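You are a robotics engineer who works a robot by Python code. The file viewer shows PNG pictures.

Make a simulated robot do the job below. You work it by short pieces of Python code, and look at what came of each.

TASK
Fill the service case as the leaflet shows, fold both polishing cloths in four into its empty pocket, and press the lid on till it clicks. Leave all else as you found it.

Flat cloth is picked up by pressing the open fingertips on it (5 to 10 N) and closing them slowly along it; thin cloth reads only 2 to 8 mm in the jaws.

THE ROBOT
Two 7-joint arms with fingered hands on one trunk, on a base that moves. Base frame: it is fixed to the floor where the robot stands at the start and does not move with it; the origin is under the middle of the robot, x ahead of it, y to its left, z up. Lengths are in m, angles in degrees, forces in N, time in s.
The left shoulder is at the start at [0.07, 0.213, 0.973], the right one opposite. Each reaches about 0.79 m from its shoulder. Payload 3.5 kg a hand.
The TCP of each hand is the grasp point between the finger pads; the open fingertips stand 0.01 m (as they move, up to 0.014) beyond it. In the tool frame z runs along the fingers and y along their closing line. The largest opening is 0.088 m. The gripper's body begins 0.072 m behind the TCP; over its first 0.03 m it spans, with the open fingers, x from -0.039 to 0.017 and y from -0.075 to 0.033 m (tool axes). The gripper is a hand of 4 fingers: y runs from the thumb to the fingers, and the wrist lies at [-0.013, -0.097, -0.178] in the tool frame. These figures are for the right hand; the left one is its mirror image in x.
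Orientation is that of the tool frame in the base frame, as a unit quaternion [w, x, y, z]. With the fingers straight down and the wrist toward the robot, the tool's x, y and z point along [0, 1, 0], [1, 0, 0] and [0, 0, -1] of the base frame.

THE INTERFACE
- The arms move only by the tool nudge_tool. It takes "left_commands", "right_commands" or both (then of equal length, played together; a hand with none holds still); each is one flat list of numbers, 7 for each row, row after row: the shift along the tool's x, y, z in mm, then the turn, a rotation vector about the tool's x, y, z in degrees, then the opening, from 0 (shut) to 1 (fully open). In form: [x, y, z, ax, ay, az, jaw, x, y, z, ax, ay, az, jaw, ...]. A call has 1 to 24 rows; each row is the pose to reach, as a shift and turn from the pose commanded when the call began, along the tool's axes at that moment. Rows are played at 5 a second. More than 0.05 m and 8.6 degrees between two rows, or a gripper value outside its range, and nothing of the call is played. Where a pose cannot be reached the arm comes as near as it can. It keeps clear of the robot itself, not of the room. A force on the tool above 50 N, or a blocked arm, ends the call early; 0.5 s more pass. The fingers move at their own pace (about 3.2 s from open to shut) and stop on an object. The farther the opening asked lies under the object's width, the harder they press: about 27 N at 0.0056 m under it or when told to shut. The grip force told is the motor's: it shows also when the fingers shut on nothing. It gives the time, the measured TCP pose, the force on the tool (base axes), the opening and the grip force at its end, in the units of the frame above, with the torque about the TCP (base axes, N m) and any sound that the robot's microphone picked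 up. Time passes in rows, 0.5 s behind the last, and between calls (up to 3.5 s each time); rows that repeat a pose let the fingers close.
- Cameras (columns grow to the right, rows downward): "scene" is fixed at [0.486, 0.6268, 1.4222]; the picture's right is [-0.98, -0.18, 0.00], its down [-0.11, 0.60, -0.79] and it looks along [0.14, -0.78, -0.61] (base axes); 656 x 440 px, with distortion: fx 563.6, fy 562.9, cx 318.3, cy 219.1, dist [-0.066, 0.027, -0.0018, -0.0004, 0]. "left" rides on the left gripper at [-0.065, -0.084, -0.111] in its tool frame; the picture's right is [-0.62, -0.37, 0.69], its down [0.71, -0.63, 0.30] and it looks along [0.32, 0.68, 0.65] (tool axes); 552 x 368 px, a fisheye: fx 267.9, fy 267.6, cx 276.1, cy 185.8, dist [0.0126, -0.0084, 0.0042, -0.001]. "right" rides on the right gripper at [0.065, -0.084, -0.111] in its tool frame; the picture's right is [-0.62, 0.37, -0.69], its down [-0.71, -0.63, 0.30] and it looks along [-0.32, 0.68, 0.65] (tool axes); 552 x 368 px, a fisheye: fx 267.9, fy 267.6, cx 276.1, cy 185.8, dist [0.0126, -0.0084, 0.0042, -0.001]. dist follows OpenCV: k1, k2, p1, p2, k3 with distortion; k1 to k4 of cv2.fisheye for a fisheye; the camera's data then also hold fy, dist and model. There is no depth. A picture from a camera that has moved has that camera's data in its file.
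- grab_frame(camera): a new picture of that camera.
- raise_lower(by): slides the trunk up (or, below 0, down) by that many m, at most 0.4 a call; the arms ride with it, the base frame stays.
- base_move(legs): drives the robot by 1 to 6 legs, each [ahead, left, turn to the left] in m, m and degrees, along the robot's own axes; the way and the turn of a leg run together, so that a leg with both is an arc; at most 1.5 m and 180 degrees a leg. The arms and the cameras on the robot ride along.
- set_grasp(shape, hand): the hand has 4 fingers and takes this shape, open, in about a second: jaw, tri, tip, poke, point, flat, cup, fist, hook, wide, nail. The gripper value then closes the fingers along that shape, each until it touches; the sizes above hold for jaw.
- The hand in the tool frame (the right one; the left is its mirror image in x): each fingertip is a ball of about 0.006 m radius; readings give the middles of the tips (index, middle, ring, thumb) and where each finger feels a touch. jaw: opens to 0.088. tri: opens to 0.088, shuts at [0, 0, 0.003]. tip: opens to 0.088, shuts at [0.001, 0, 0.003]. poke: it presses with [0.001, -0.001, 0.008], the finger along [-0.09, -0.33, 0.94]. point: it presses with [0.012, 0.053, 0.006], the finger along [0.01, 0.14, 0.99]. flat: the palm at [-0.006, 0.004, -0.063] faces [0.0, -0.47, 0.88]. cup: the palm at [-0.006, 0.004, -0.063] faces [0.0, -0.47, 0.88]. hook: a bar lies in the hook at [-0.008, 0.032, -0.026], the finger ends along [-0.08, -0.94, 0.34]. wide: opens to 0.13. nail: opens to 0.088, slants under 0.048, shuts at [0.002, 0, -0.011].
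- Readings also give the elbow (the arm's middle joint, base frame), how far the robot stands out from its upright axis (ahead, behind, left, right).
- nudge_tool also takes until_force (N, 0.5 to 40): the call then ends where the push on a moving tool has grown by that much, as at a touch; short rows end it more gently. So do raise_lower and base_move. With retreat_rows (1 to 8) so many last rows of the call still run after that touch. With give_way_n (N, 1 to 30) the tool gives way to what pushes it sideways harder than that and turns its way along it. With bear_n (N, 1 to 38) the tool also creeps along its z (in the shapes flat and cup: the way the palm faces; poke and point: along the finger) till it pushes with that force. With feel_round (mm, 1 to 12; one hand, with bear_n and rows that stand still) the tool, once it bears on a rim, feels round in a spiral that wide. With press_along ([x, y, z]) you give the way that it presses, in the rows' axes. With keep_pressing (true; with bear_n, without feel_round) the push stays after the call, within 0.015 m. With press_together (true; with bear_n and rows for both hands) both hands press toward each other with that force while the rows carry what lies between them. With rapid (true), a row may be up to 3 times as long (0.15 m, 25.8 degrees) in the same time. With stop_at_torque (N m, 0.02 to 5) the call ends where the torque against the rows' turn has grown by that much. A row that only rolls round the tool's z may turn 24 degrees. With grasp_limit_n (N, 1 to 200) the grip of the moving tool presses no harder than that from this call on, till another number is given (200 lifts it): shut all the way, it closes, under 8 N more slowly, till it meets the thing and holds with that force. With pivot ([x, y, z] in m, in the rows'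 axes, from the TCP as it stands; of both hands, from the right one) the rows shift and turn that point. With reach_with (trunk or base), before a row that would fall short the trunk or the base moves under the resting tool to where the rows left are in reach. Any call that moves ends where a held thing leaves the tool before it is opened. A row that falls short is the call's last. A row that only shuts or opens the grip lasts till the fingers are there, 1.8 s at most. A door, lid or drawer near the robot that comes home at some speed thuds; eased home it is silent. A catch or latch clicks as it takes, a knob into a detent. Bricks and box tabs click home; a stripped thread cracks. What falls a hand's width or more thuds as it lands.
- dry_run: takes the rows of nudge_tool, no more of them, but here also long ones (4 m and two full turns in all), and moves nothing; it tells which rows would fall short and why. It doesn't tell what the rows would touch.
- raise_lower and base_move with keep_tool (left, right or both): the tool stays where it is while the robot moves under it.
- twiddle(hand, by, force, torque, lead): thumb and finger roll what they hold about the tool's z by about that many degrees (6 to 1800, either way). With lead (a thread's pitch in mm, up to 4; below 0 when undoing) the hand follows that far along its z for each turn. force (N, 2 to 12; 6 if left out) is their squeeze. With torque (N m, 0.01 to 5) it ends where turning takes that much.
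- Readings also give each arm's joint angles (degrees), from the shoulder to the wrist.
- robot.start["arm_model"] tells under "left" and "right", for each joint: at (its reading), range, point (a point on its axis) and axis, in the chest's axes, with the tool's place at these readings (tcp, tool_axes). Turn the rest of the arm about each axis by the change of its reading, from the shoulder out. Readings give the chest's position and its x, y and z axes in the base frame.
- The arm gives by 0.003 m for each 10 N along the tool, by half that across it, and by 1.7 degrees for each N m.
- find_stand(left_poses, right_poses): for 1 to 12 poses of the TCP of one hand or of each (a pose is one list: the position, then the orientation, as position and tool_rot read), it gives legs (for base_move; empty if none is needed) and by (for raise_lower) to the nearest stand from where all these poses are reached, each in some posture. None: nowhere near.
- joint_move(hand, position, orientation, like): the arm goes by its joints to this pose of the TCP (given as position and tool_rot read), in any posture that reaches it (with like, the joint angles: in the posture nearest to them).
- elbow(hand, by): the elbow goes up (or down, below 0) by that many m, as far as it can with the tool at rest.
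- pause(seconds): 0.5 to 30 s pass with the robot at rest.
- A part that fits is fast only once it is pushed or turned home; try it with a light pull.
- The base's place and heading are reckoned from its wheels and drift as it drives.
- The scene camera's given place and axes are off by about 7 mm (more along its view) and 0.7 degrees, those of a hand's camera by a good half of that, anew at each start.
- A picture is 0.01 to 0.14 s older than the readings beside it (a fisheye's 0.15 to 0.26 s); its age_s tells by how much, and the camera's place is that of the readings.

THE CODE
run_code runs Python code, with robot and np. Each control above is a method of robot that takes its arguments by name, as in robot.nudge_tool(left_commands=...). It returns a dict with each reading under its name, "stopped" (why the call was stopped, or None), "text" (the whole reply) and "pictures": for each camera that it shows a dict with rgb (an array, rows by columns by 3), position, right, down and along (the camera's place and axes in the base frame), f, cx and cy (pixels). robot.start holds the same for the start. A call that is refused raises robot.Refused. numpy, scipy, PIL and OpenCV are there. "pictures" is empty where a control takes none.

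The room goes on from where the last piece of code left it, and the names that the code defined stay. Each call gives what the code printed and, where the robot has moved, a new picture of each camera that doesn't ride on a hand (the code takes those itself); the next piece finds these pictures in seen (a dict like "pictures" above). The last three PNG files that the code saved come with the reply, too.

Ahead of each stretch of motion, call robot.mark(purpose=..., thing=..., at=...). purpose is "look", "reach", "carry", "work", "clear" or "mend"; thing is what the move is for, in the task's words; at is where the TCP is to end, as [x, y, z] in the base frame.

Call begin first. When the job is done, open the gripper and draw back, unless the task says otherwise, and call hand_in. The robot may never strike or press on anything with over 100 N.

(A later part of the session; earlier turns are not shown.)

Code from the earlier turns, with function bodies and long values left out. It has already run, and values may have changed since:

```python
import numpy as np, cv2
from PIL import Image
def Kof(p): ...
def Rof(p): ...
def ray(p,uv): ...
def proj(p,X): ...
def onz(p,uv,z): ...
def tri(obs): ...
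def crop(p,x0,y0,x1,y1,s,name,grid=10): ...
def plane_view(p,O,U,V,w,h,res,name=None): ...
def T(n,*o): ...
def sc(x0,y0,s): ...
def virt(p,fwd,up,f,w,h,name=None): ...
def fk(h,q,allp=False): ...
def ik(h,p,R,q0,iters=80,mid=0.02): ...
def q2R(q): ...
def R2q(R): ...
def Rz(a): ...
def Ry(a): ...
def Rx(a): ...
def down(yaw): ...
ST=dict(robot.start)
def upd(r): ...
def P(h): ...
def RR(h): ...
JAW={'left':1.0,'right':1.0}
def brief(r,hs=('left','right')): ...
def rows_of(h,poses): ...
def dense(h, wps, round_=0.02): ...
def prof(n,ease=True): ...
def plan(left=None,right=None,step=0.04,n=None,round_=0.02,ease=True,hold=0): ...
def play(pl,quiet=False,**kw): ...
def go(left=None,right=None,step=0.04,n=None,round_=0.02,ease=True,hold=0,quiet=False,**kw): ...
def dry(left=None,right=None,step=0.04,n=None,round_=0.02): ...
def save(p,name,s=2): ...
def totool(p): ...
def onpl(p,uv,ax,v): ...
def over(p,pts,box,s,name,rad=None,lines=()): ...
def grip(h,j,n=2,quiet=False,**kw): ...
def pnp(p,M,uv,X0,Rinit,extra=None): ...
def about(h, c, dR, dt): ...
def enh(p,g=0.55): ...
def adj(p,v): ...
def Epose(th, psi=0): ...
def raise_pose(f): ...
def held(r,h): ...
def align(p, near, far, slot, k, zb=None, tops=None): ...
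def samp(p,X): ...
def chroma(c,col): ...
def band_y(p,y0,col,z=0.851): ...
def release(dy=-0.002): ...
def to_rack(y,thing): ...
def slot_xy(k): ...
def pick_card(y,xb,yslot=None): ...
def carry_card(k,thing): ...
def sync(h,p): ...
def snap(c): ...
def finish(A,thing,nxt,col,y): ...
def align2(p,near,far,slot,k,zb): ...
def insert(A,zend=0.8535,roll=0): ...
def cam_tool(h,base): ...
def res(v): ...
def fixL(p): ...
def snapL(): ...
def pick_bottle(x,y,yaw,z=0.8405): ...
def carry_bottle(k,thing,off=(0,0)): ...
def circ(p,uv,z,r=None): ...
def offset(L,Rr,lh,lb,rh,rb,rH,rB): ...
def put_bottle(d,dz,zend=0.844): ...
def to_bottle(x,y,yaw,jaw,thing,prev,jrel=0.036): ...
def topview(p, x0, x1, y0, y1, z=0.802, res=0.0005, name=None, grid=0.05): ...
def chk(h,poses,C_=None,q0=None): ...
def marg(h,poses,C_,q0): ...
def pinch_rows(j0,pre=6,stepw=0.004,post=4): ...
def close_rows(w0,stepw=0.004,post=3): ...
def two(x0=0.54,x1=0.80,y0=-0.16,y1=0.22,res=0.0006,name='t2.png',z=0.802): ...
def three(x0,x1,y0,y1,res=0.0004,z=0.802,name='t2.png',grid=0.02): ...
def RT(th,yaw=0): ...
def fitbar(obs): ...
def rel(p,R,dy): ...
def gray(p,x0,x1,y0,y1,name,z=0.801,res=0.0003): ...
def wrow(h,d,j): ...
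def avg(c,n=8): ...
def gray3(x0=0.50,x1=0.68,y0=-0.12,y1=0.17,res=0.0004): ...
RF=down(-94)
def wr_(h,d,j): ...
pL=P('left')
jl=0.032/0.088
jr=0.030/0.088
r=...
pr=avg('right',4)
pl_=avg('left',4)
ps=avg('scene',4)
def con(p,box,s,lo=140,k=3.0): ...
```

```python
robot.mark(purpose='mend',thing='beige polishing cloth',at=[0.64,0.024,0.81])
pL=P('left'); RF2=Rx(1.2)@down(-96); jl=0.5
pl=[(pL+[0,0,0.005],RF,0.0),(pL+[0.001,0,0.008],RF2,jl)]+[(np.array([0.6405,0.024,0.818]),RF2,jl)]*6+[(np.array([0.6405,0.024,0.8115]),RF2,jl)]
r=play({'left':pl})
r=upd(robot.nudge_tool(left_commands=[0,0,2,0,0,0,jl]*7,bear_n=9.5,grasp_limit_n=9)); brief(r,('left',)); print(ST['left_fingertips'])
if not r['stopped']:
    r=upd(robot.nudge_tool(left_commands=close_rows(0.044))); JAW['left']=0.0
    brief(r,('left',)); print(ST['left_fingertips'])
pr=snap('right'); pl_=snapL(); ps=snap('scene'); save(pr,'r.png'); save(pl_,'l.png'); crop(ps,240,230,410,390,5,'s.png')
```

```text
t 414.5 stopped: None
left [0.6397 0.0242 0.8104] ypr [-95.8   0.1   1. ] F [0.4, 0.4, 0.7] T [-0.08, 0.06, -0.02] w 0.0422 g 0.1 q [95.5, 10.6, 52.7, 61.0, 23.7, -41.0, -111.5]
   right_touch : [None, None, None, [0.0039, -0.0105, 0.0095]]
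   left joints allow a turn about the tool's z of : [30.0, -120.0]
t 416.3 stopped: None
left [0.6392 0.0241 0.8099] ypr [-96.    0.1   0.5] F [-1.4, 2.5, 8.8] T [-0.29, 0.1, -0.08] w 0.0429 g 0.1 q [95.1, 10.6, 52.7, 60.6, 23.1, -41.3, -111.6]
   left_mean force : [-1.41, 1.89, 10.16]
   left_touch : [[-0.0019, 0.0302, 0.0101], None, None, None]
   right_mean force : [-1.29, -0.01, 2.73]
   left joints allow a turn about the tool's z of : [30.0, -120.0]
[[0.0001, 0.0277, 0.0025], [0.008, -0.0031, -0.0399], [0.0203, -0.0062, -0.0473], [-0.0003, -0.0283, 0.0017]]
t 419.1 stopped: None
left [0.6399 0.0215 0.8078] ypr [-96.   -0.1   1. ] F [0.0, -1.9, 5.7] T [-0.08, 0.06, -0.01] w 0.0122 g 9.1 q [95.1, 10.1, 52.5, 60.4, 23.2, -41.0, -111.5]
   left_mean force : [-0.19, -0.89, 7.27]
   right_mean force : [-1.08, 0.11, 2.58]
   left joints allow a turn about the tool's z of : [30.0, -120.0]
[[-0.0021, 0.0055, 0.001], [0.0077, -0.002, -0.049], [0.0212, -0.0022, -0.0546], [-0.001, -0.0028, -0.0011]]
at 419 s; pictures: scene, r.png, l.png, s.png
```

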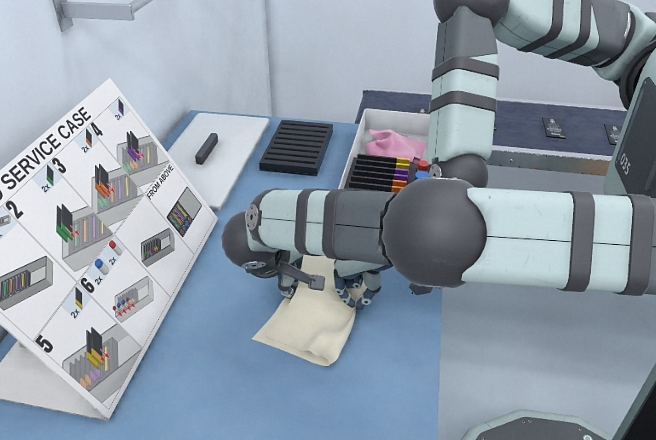

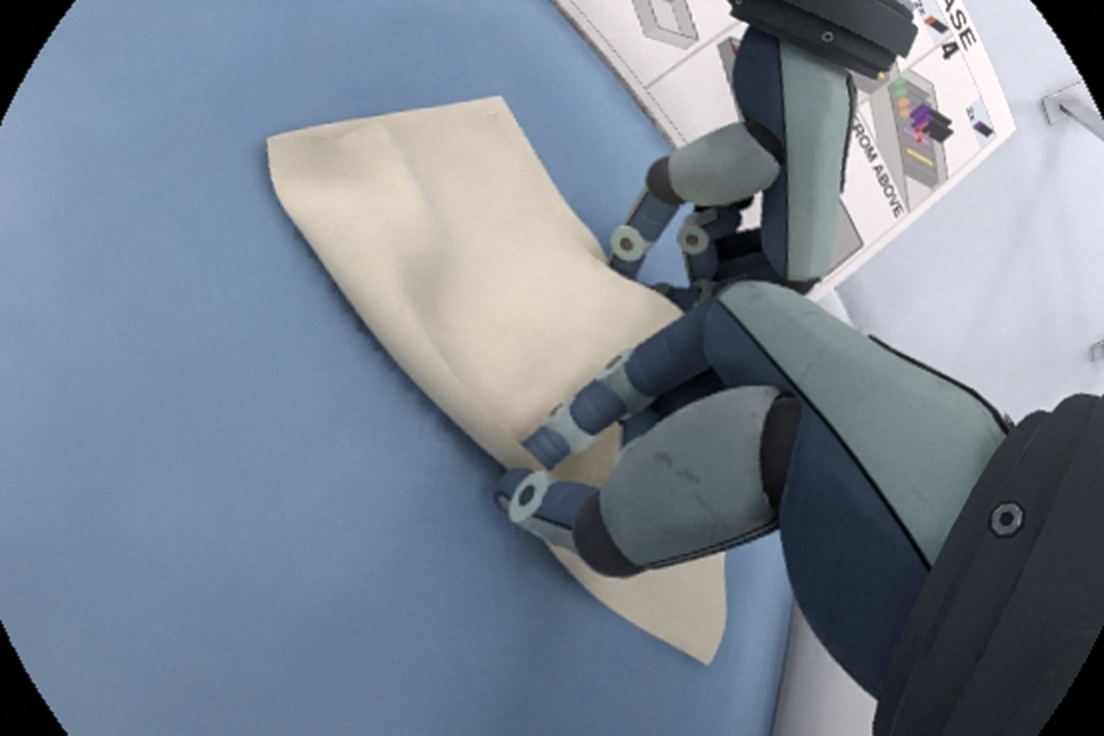

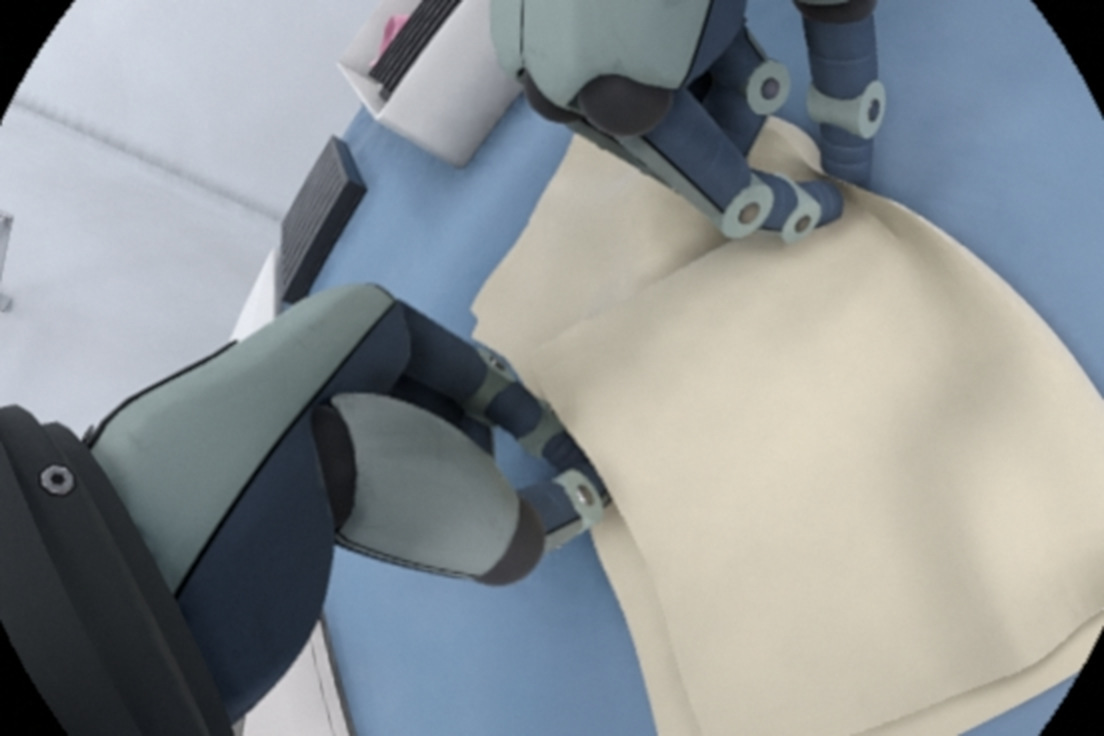

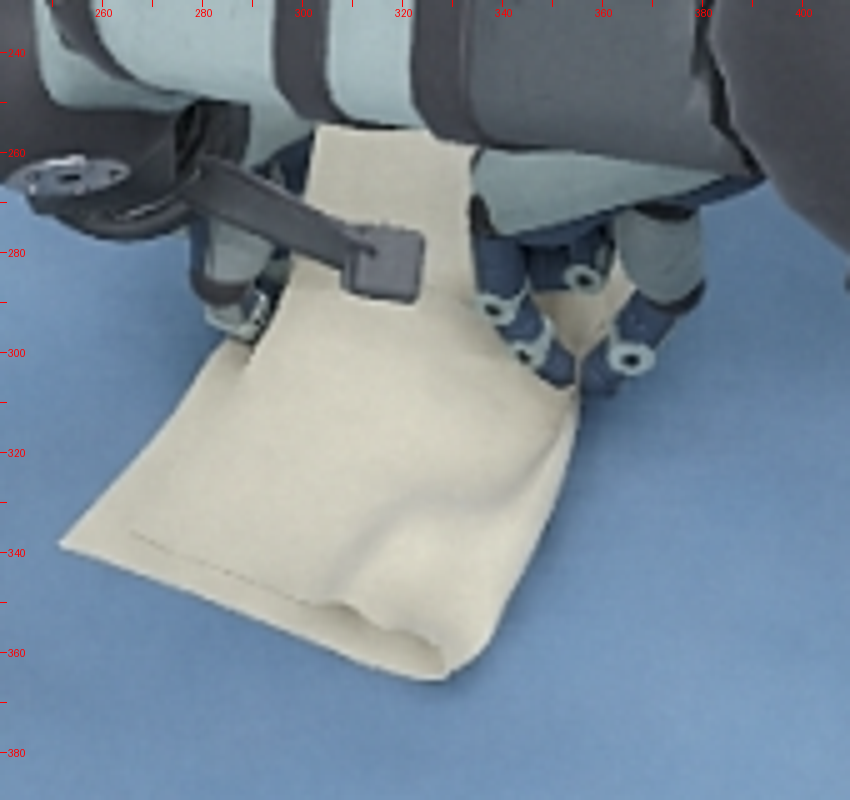

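```python
pL=P('left'); pR=P('right')
robot.mark(purpose='work',thing='beige polishing cloth',at=[0.64,0.024,0.96])
r=go(left=[(pL+[0.001,0,0.015],None,0),(pL+[0.002,0,0.06],None,0)],right=[(pR+[0,0,0.013],None,0),(pR+[-0.002,0,0.058],None,0)],n=8)
print(ST['left_fingertips'],ST['right_fingertips'])
pr=snap('right'); pl_=snapL(); ps=snap('scene'); save(pr,'r.png'); save(pl_,'l.png'); crop(ps,240,210,410,380,5,'s.png')
```

```text
t 420.1 stopped: stopped in row 4 (left hand): the held thing left the tool; the commanded pose is now the measured one
left [0.6409 0.0239 0.8319] ypr [-95.8   0.1   1.3] F [0.2, 0.3, -0.1] T [-0.04, 0.03, -0.02] w 0.0037 g 0.0 q [98.5, 11.1, 52.7, 62.9, 24.3, -41.8, -110.0]
right [0.5386 0.0288 0.8343] ypr [-3.9  0.2  0.1] F [-0.2, -0.3, 1.0] T [0.02, 0.03, 0.0] w 0.0104 g 8.7 q [116.9, -11.7, 49.9, 108.3, 57.9, 19.8, 30.7]
   left joints allow a turn about the tool's z of : [40.0, -120.0]
   right joints allow a turn about the tool's z of : [30.0, -170.0]
   stopped in row 4 (left hand) : the held thing left the tool; the commanded pose is now the measured one
[[-0.0006, 0.0069, 0.0024], [0.0082, -0.0033, -0.0396], [0.0209, -0.0058, -0.0477], [0.0003, -0.0085, 0.0023]] [[0.0024, 0.0042, 0.0012], [-0.0068, -0.0026, -0.0487], [-0.0214, -0.0047, -0.0552], [0.0006, -0.0078, 0.0008]]
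at 420 s; pictures: scene, r.png, l.png, s.png
```

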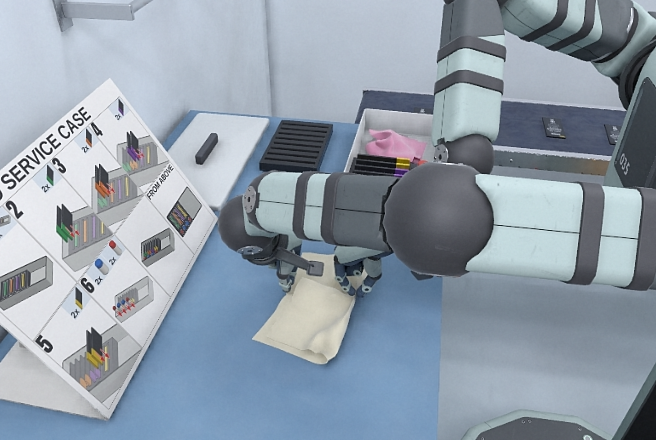

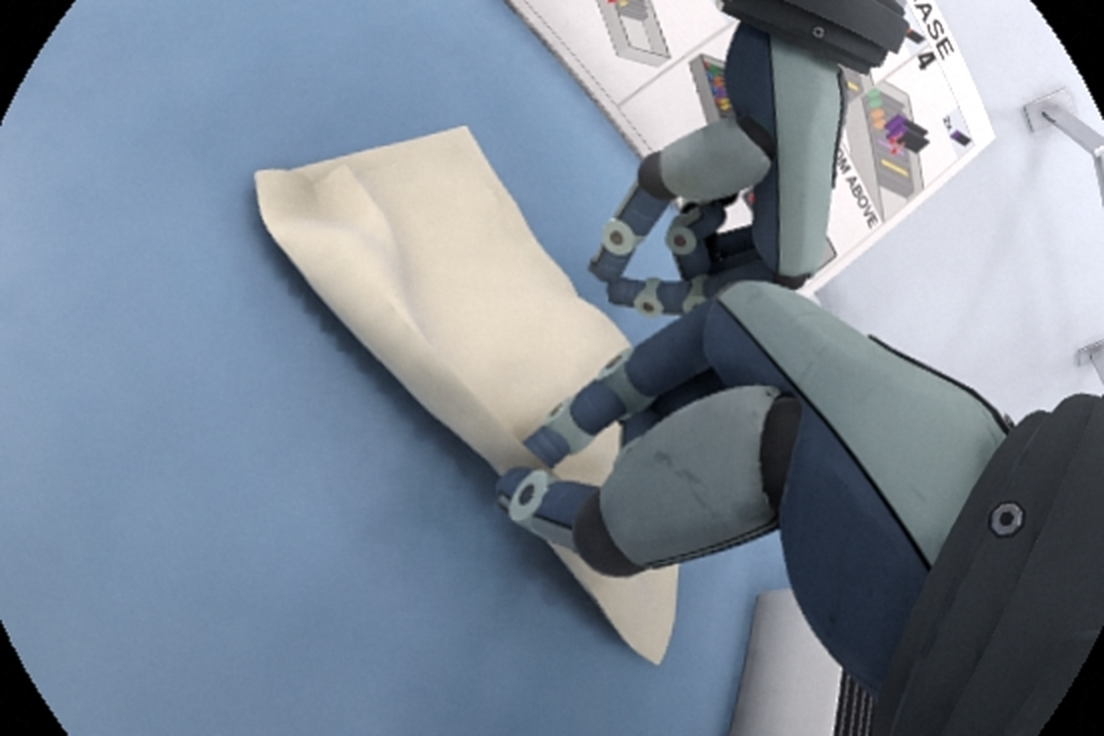

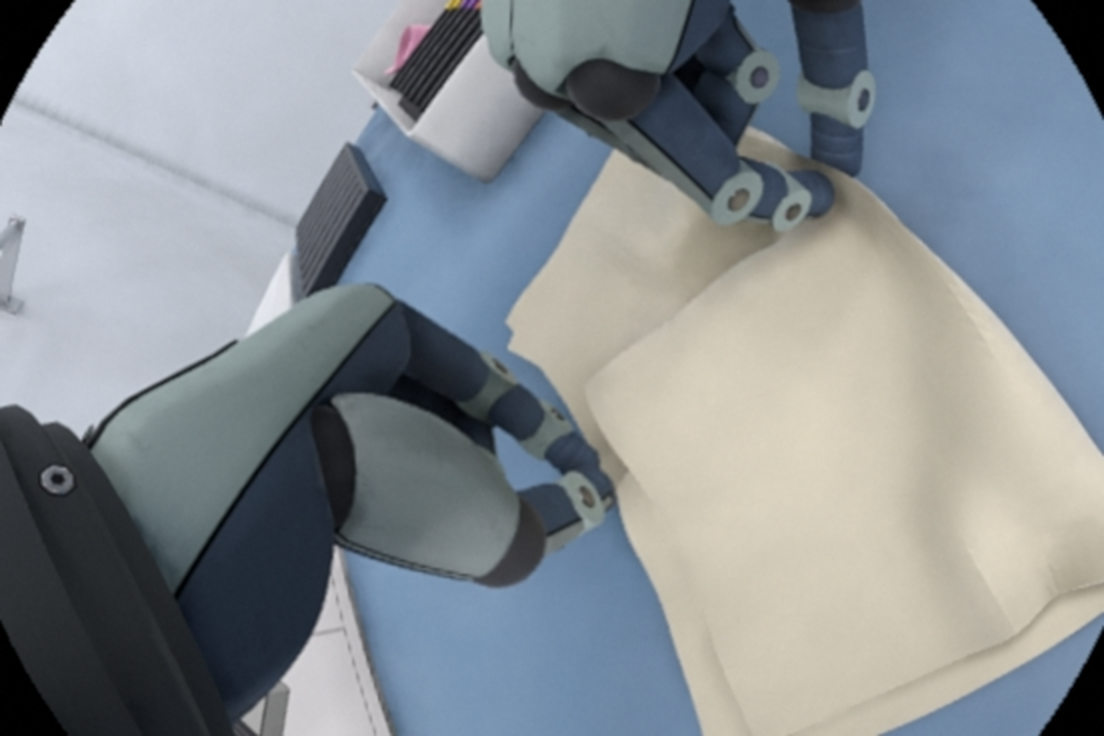

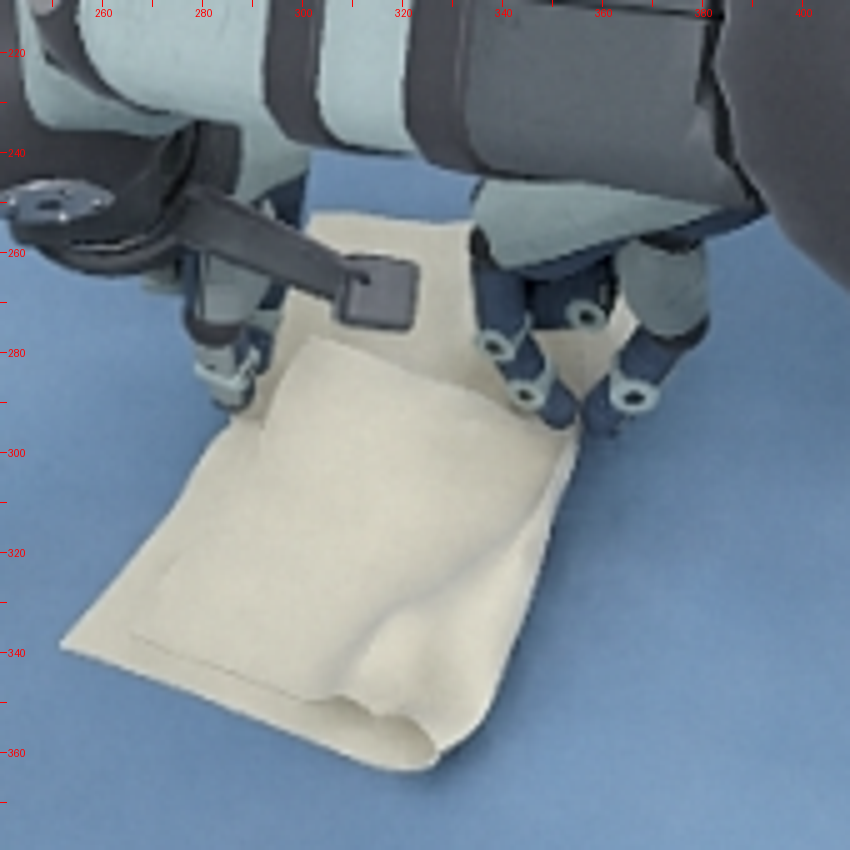

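```python
pr=avg('right',6); pl_=avg('left',6); ps=avg('scene',6)
con(pl_,(240,140,380,330),5,120,2.4).save('l.png'); con(ps,(245,245,330,345),9,130,2.6).save('s.png'); gray3(0.50,0.70,-0.12,0.15,res=0.0004)
```

```text
right frame diff 1.1548683312329342
left frame diff 10.170248831653014
scene frame diff 1.1510081762749447
at 420 s; pictures: l.png, s.png, g.png
```

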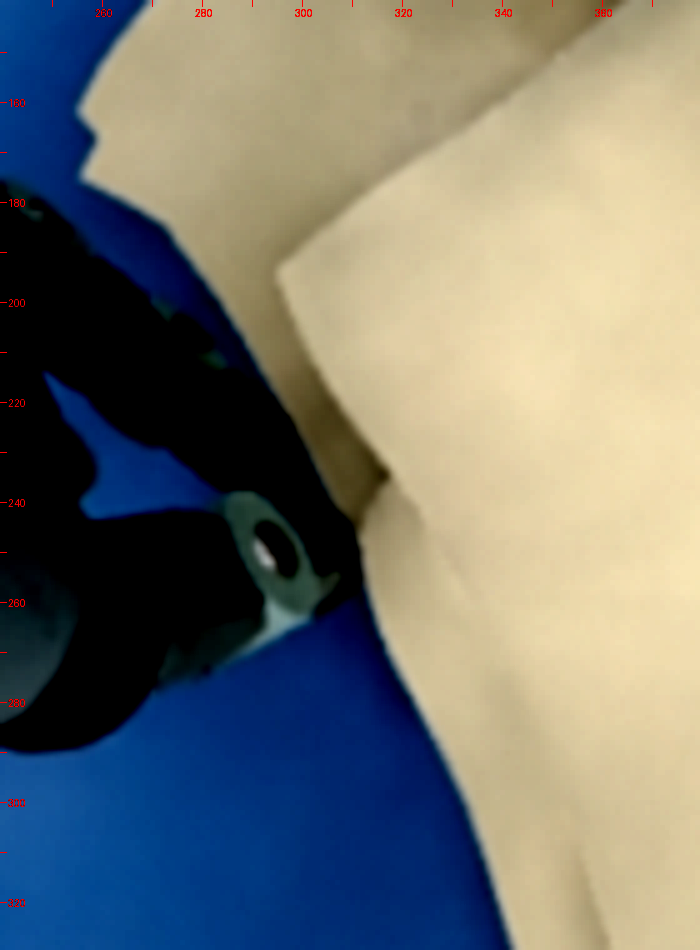

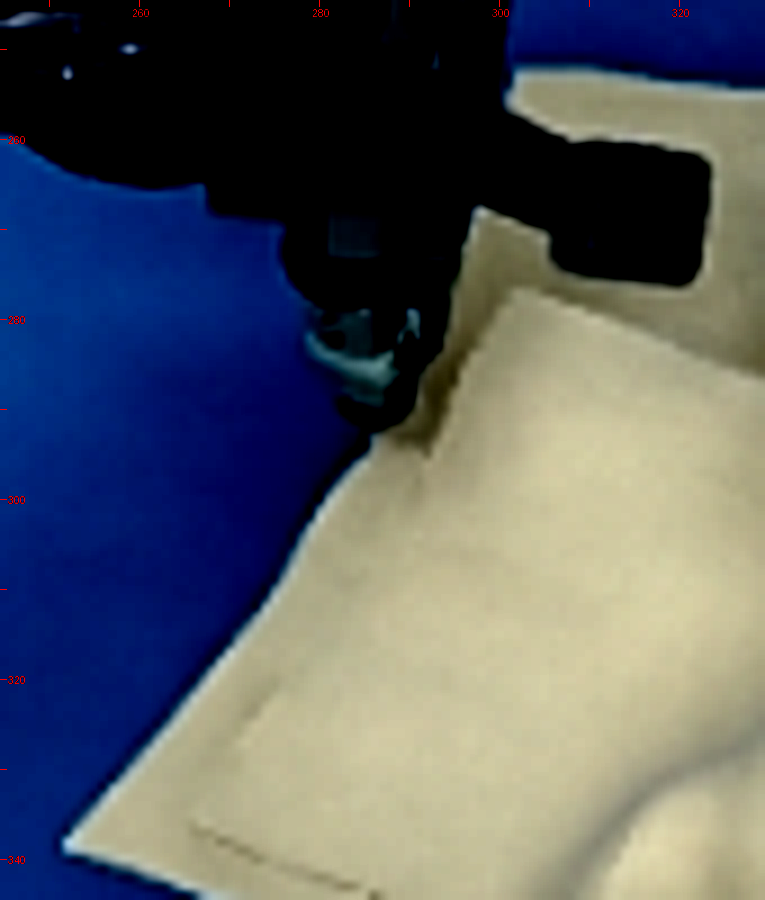

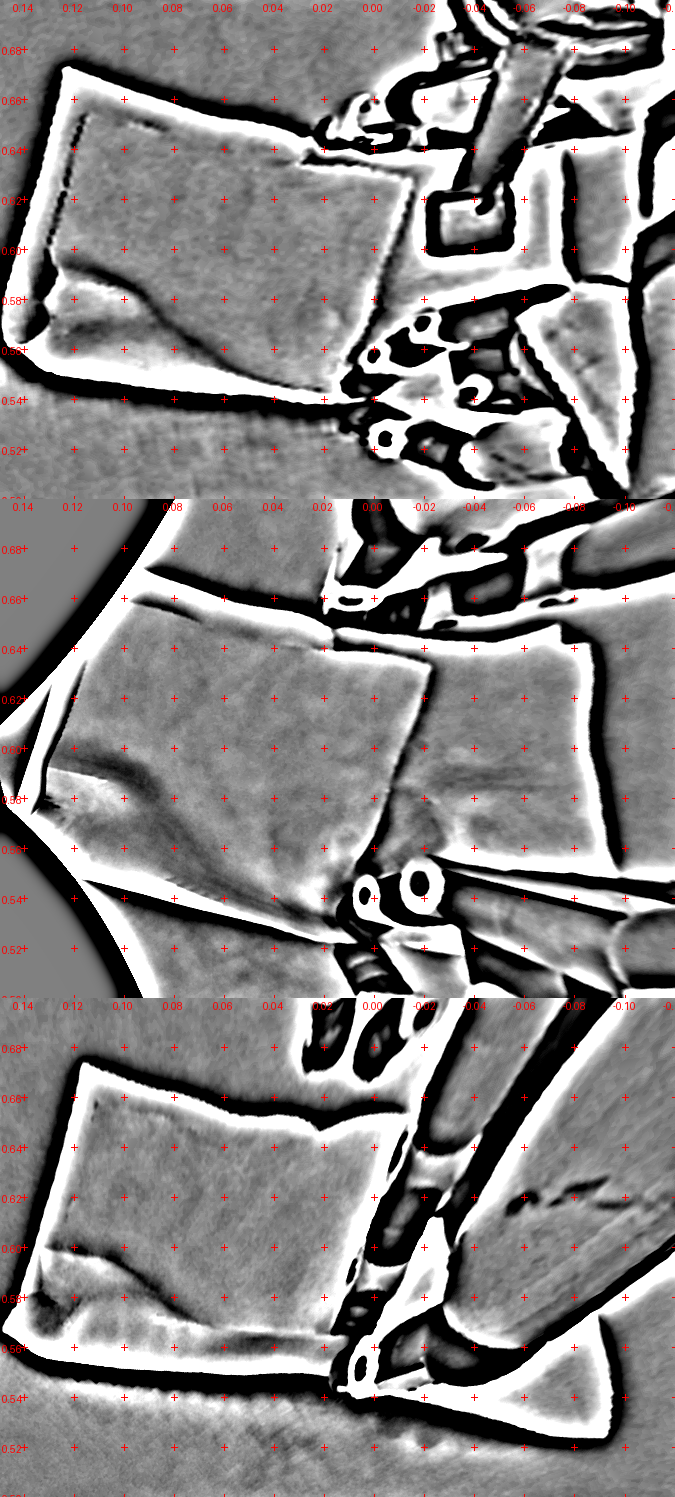

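```python
pL=P('left'); pR=P('right'); JAW['left']=0.0
robot.mark(purpose='work',thing='beige polishing cloth',at=[0.55,0.026,0.895])
RF=down(-94)
r=go(left=[(pL+[0.012,0.0,0.045],RF,0.5)],right=[(pR+[0.004,0,0.03],None,0),(pR+[0.014,-0.002,0.06],None,0)],n=9)
pr=avg('right',4); pl_=avg('left',4); ps=avg('scene',4); save(pr,'r.png'); save(pl_,'l.png'); crop(ps,230,210,400,380,5,'s.png')
```

```text
t 422.6 stopped: None
left [0.6533 0.0242 0.8771] ypr [-93.9   0.   -0. ] F [0.1, 0.2, -0.1] T [-0.04, 0.01, -0.01] w 0.0396 g 0.0 q [102.9, 12.0, 54.0, 63.0, 25.3, -44.5, -106.9]
right [0.5522 0.027  0.8942] ypr [-3.8  0.1  0.1] F [0.1, 0.1, 1.0] T [-0.03, 0.06, -0.01] w 0.0056 g 8.6 q [125.2, -7.2, 54.2, 109.5, 58.3, 12.2, 26.5]
   left joints allow a turn about the tool's z of : [30.0, -90.0]
   right joints allow a turn about the tool's z of : [30.0, -180.0]
right frame diff 5.039671287544634
left frame diff 25.9504486321151
scene frame diff 1.1522126755358462
at 423 s; pictures: scene, r.png, l.png, s.png
```

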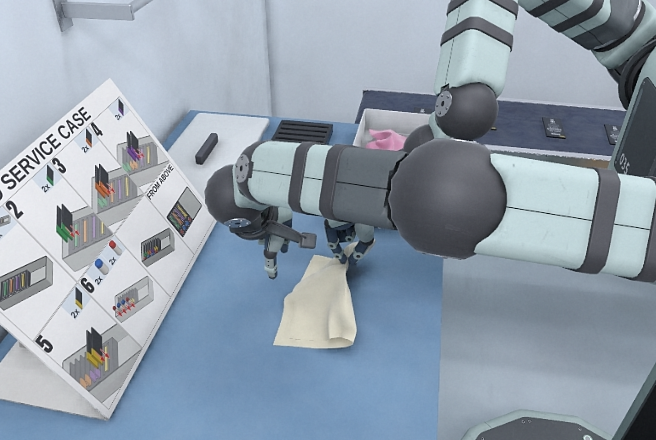

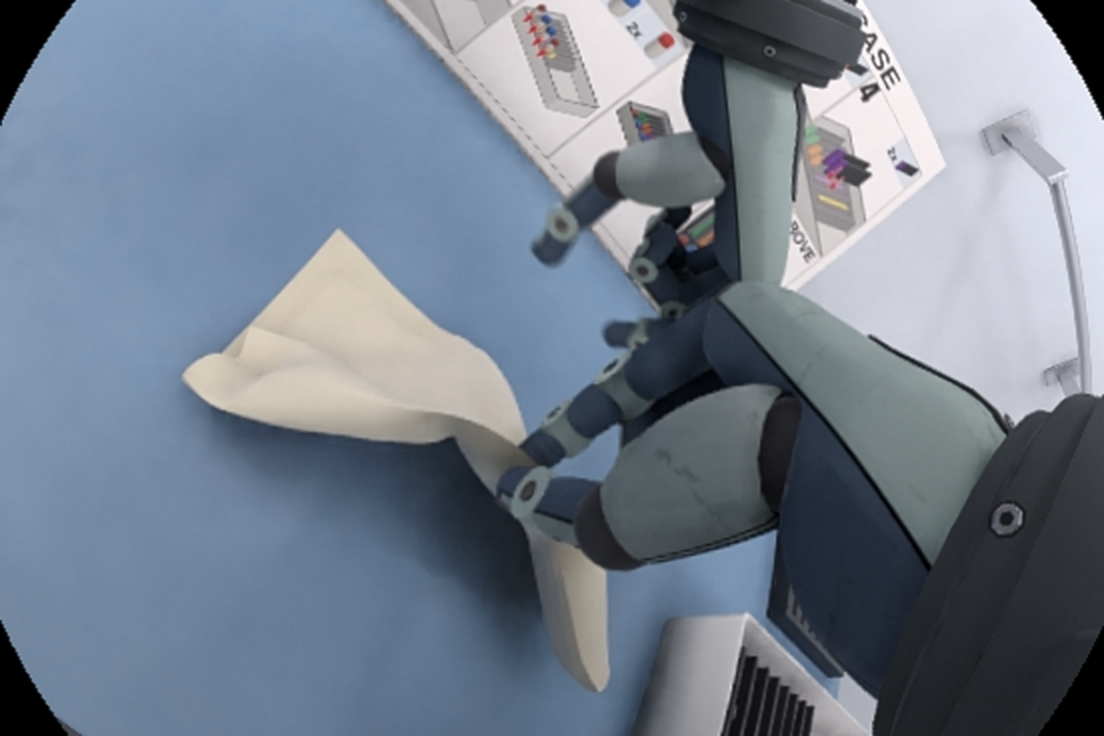

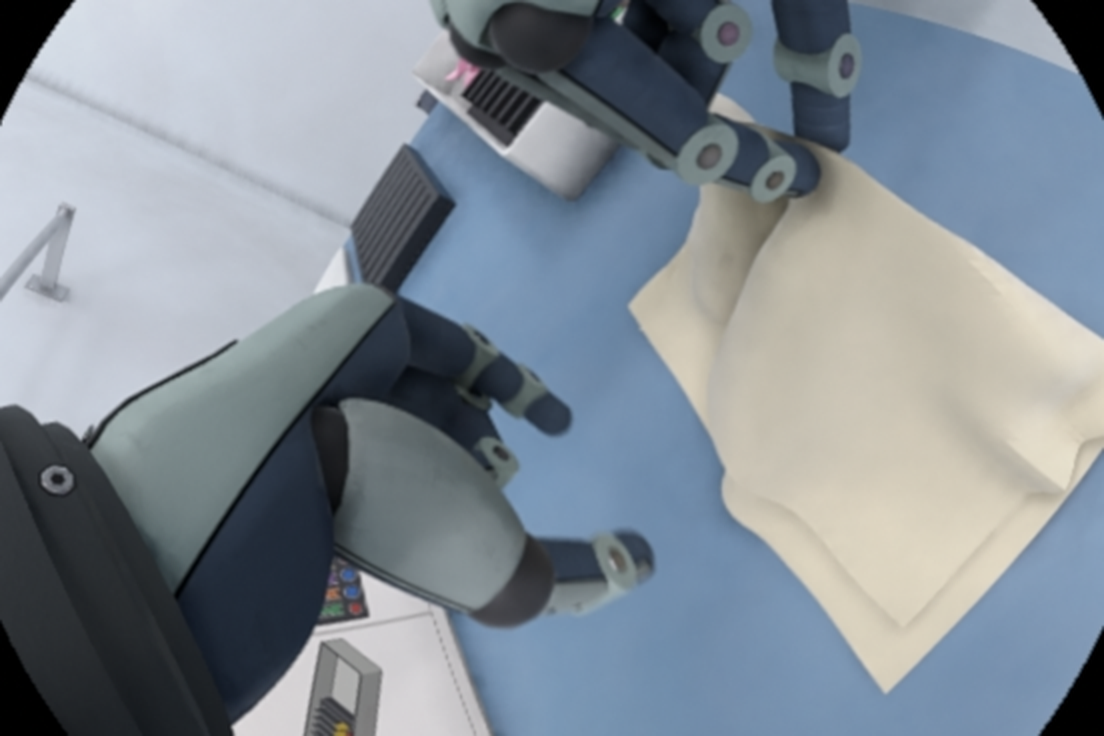

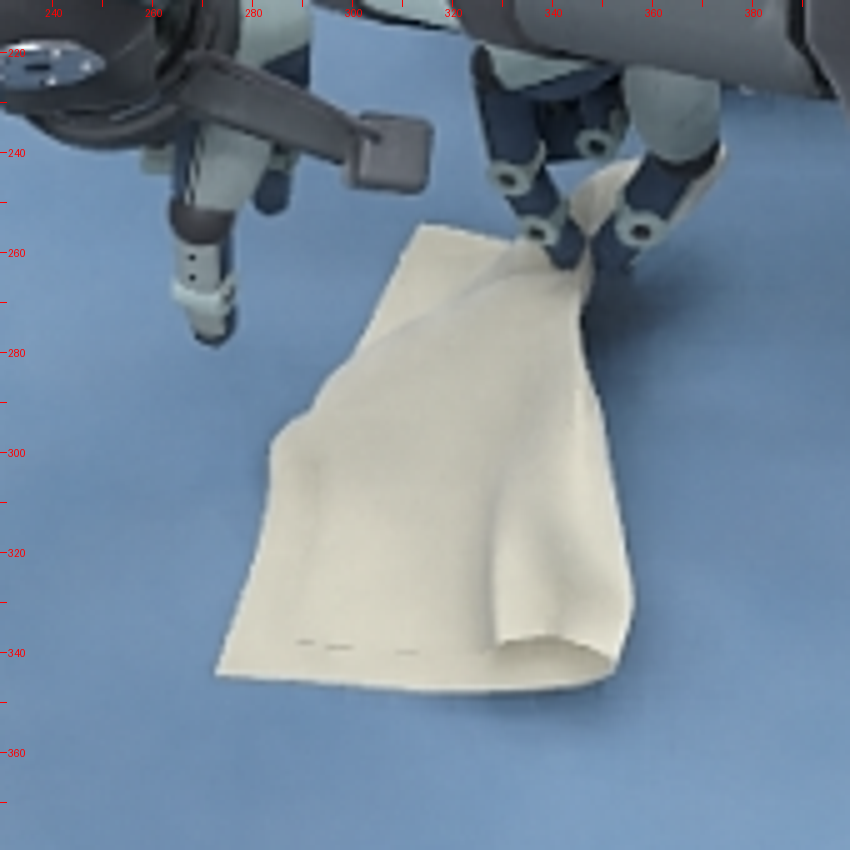

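```python
pr=avg('right',4); pl_=avg('left',4); ps=avg('scene',4)
con(pl_,(305,130,470,355),4,130,2.6).save('l.png'); con(ps,(265,245,345,350),9,130,2.6).save('s.png'); con(pr,(150,105,290,240),6,130,2.6).save('r.png')
print(tri([(pl_,(361.5,243)),(ps,(284,297)),(pr,(232,169))]), tri([(pl_,(361.5,243)),(ps,(284,297))]))
print('corners',onz(pl_,(443,346),0.801),onz(pl_,(314.5,152),0.801),onz(ps,(273,344),0.801),onz(ps,(314,254.5),0.801))
```

```text
right frame diff 13.142682734719596
left frame diff 2.1890408396345307
scene frame diff 1.1485518292682926
(array([0.6449, 0.0334, 0.8051]), [array([ 6.5, 10.2]), array([ 1. , -2.6]), array([3.4, 4. ])]) (array([0.6525, 0.0091, 0.7735]), [array([-0.7,  0.6]), array([0.5, 0.1])])
corners [[0.6458 0.1202 0.801 ]] [[ 0.6203 -0.0801  0.801 ]] [[0.6407 0.128  0.801 ]] [[ 0.6191 -0.0705  0.801 ]]
at 423 s; pictures: l.png, s.png, r.png
```

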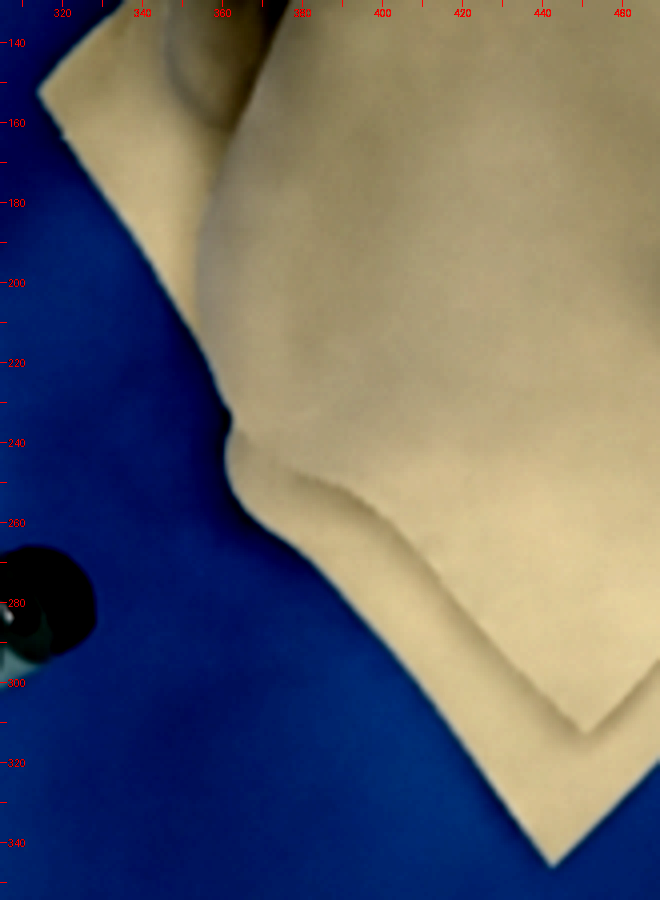

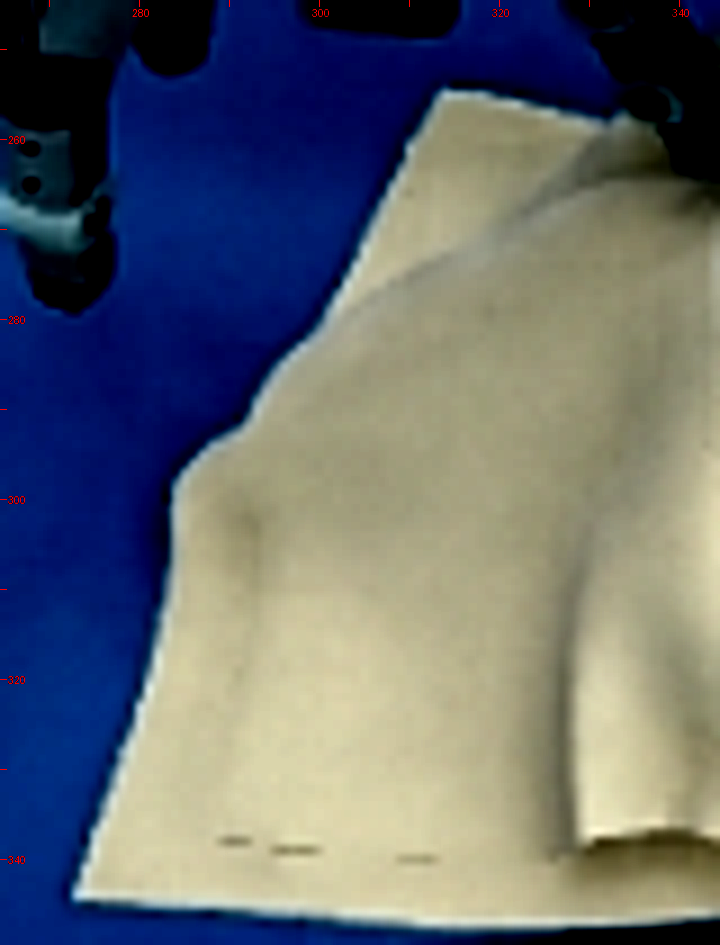

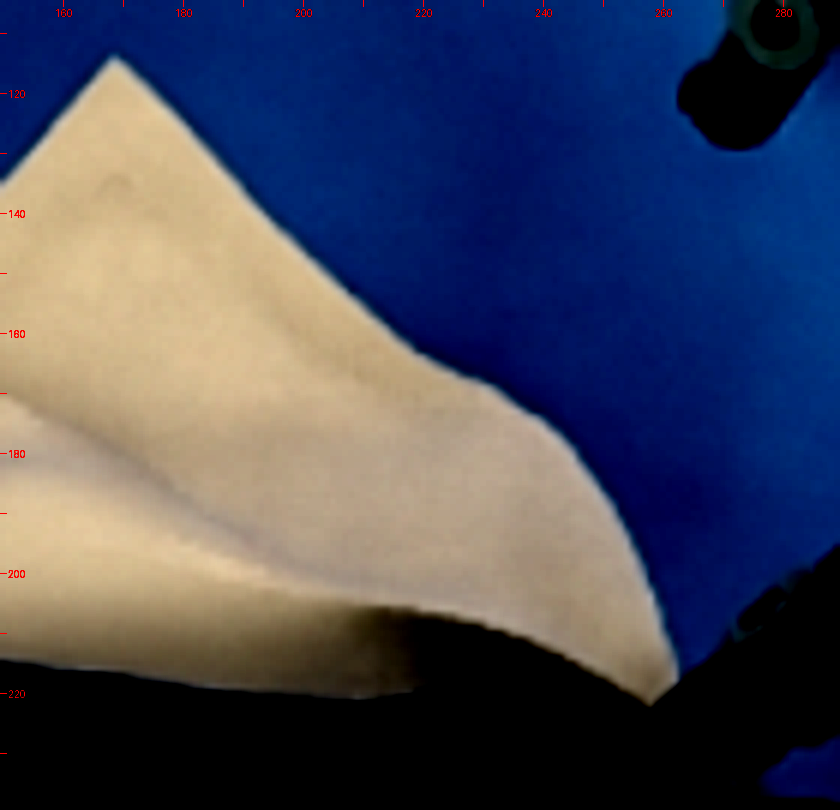

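```python
def mask_beige(p):
    im=p['rgb'].astype(float); return cv2.GaussianBlur(im[...,0]-im[...,2],(0,0),0.6)
off=onz(pr,(168.3,113.8),0.801)[0]-onz(pl_,(442.6,346),0.801)[0]; print('right-left offset',off)
mR=mask_beige(pr)
ptsL=[(430,327),(415,309),(400,290),(390,278),(380,268),(370,261),(364,255),(361.5,248),(361,241),(362,234),(358,222),(353,210)]
for uv in ptsL:
    zs=np.arange(0.79,0.87,0.0005); X=np.array([onz(pl_,uv,z)[0] for z in zs]); q=proj(pr,X+off)
    v=cv2.remap(mR.astype(np.float32),q[None,:,0].astype(np.float32),q[None,:,1].astype(np.float32),cv2.INTER_LINEAR)[0]
    s=np.where(np.diff(np.sign(v+20))!=0)[0]
    print(uv,[np.round(X[i],4) for i in s[:2]],[np.round(q[i]) for i in s[:2]])
print(mR[140,170],mR[120,220])
```

```text
right-left offset [-0.0053  0.0022  0.    ]
(430, 327) [array([0.6438, 0.104 , 0.805 ])] [array([180., 125.])]
(415, 309) [array([0.6447, 0.0874, 0.8025])] [array([192., 138.])]
(400, 290) [array([0.6443, 0.0702, 0.8035])] [array([204., 150.])]
(390, 278) [array([0.6442, 0.0589, 0.8045])] [array([213., 158.])]
(380, 268) [array([0.6449, 0.0485, 0.8055])] [array([221., 164.])]
(370, 261) [array([0.6465, 0.0402, 0.8085])] [array([230., 168.])]
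(364, 255) [array([0.6466, 0.0343, 0.8105])] [array([235., 171.])]
(361.5, 248) [array([0.6432, 0.0314, 0.816 ])] [array([239., 174.])]
(361, 241) [array([0.6388, 0.0298, 0.8215])] [array([241., 176.])]
(362, 234) [array([0.6337, 0.0296, 0.8275])] [array([243., 178.])]
(358, 222) [array([0.6297, 0.0228, 0.8305])] [array([249., 184.])]
(353, 210) [array([0.6267, 0.0136, 0.8305])] [array([254., 194.])]
28.16850932606917 -51.424216610837895
at 423 s; pictures: none, as the robot has not moved
```

```python
pL=P('left'); pR=P('right')
r=go(left=[(pL+[0.02,0.0,0.02],RF,0.6)],right=[(pR+[0.022,-0.002,0.045],None,0)],n=7)
snap('right'); snap('left')
pr=avg('right',3); pl_=avg('left',3); ps=avg('scene',3); save(pr,'r.png'); save(pl_,'l.png'); crop(ps,220,190,390,360,5,'s.png')
```

```text
t 424.6 stopped: None
left [0.6734 0.0236 0.8967] ypr [-93.9   0.1   0.1] F [0.2, 0.3, -0.2] T [-0.04, 0.03, -0.03] w 0.0503 g 0.0 q [103.5, 8.4, 52.4, 54.6, 25.2, -51.1, -106.6]
right [0.5744 0.0243 0.9389] ypr [-3.7  0.1  0.1] F [-0.2, -0.1, 0.9] T [0.0, 0.04, -0.01] w 0.0056 g 8.6 q [130.1, -4.0, 55.6, 106.1, 57.6, 5.5, 20.2]
   left joints allow a turn about the tool's z of : [20.0, -70.0]
   right joints allow a turn about the tool's z of : [30.0, -190.0]
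right frame diff 4.151914645032556
left frame diff 8.916980085591263
scene frame diff 1.2383014597191426
at 425 s; pictures: scene, r.png, l.png, s.png
```

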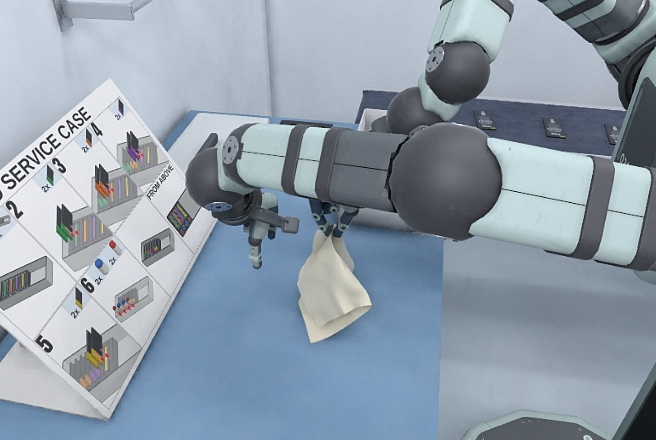

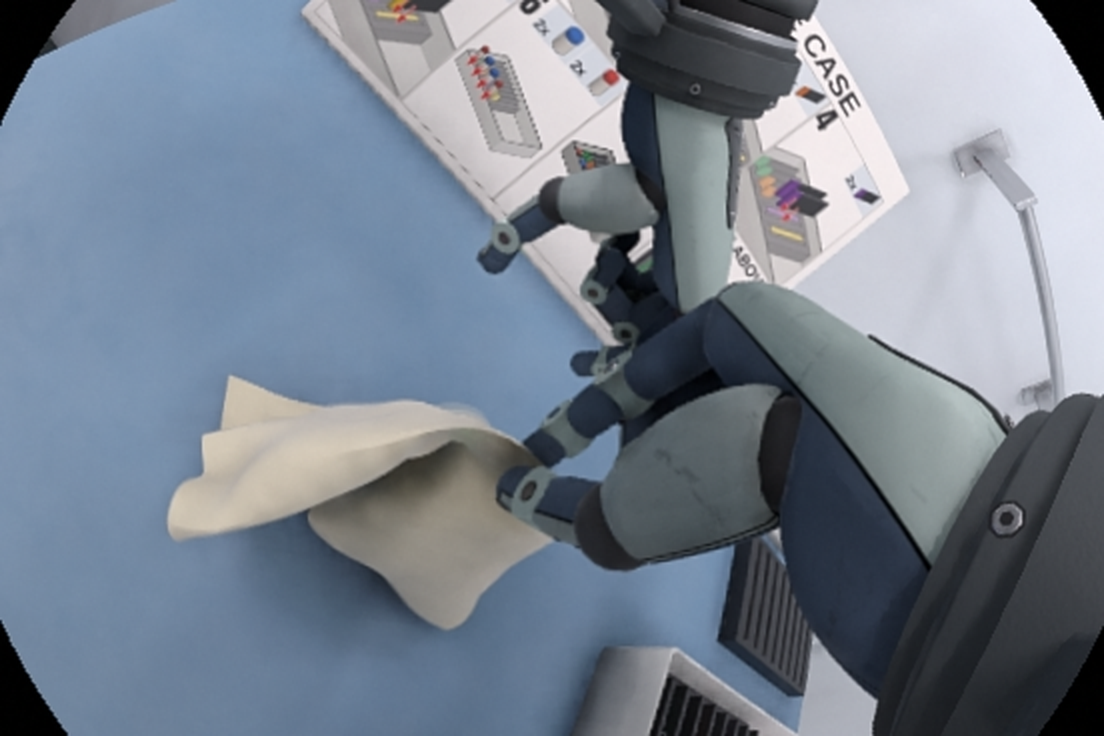

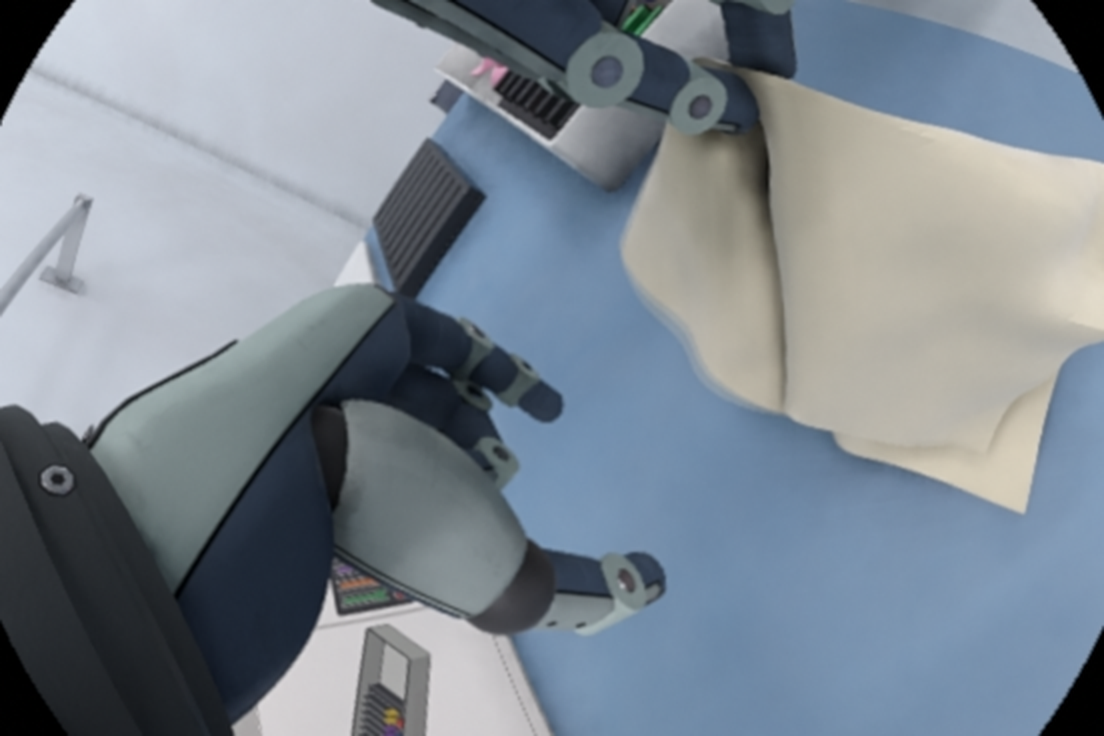

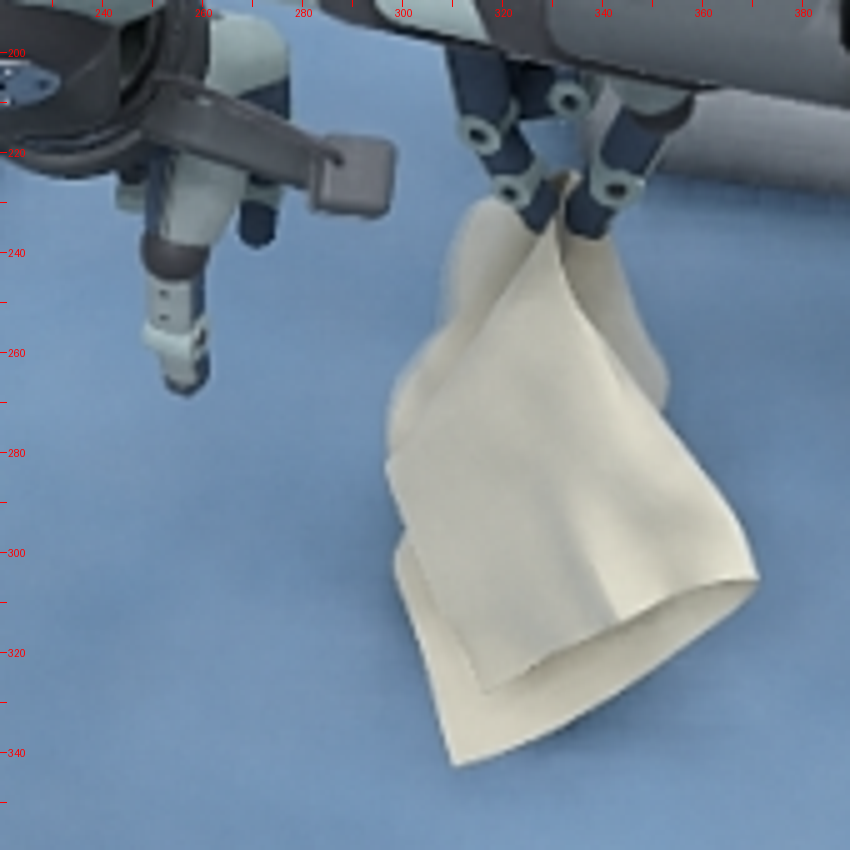

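```python
for c in('right','left'):
    for _ in range(3): snap(c)
pr=avg('right',3); pl_=avg('left',3); ps=avg('scene',3)
con(pr,(70,170,300,330),5,100,2.0).save('r.png'); con(pl_,(290,10,552,270),4,120,2.4).save('l.png'); con(ps,(280,210,390,350),7,120,2.4).save('s.png')
```

```text
right frame diff 1.1866483538122243
left frame diff 5.460478037702163
scene frame diff 1.1514978288987436
at 426 s; pictures: r.png, l.png, s.png
```

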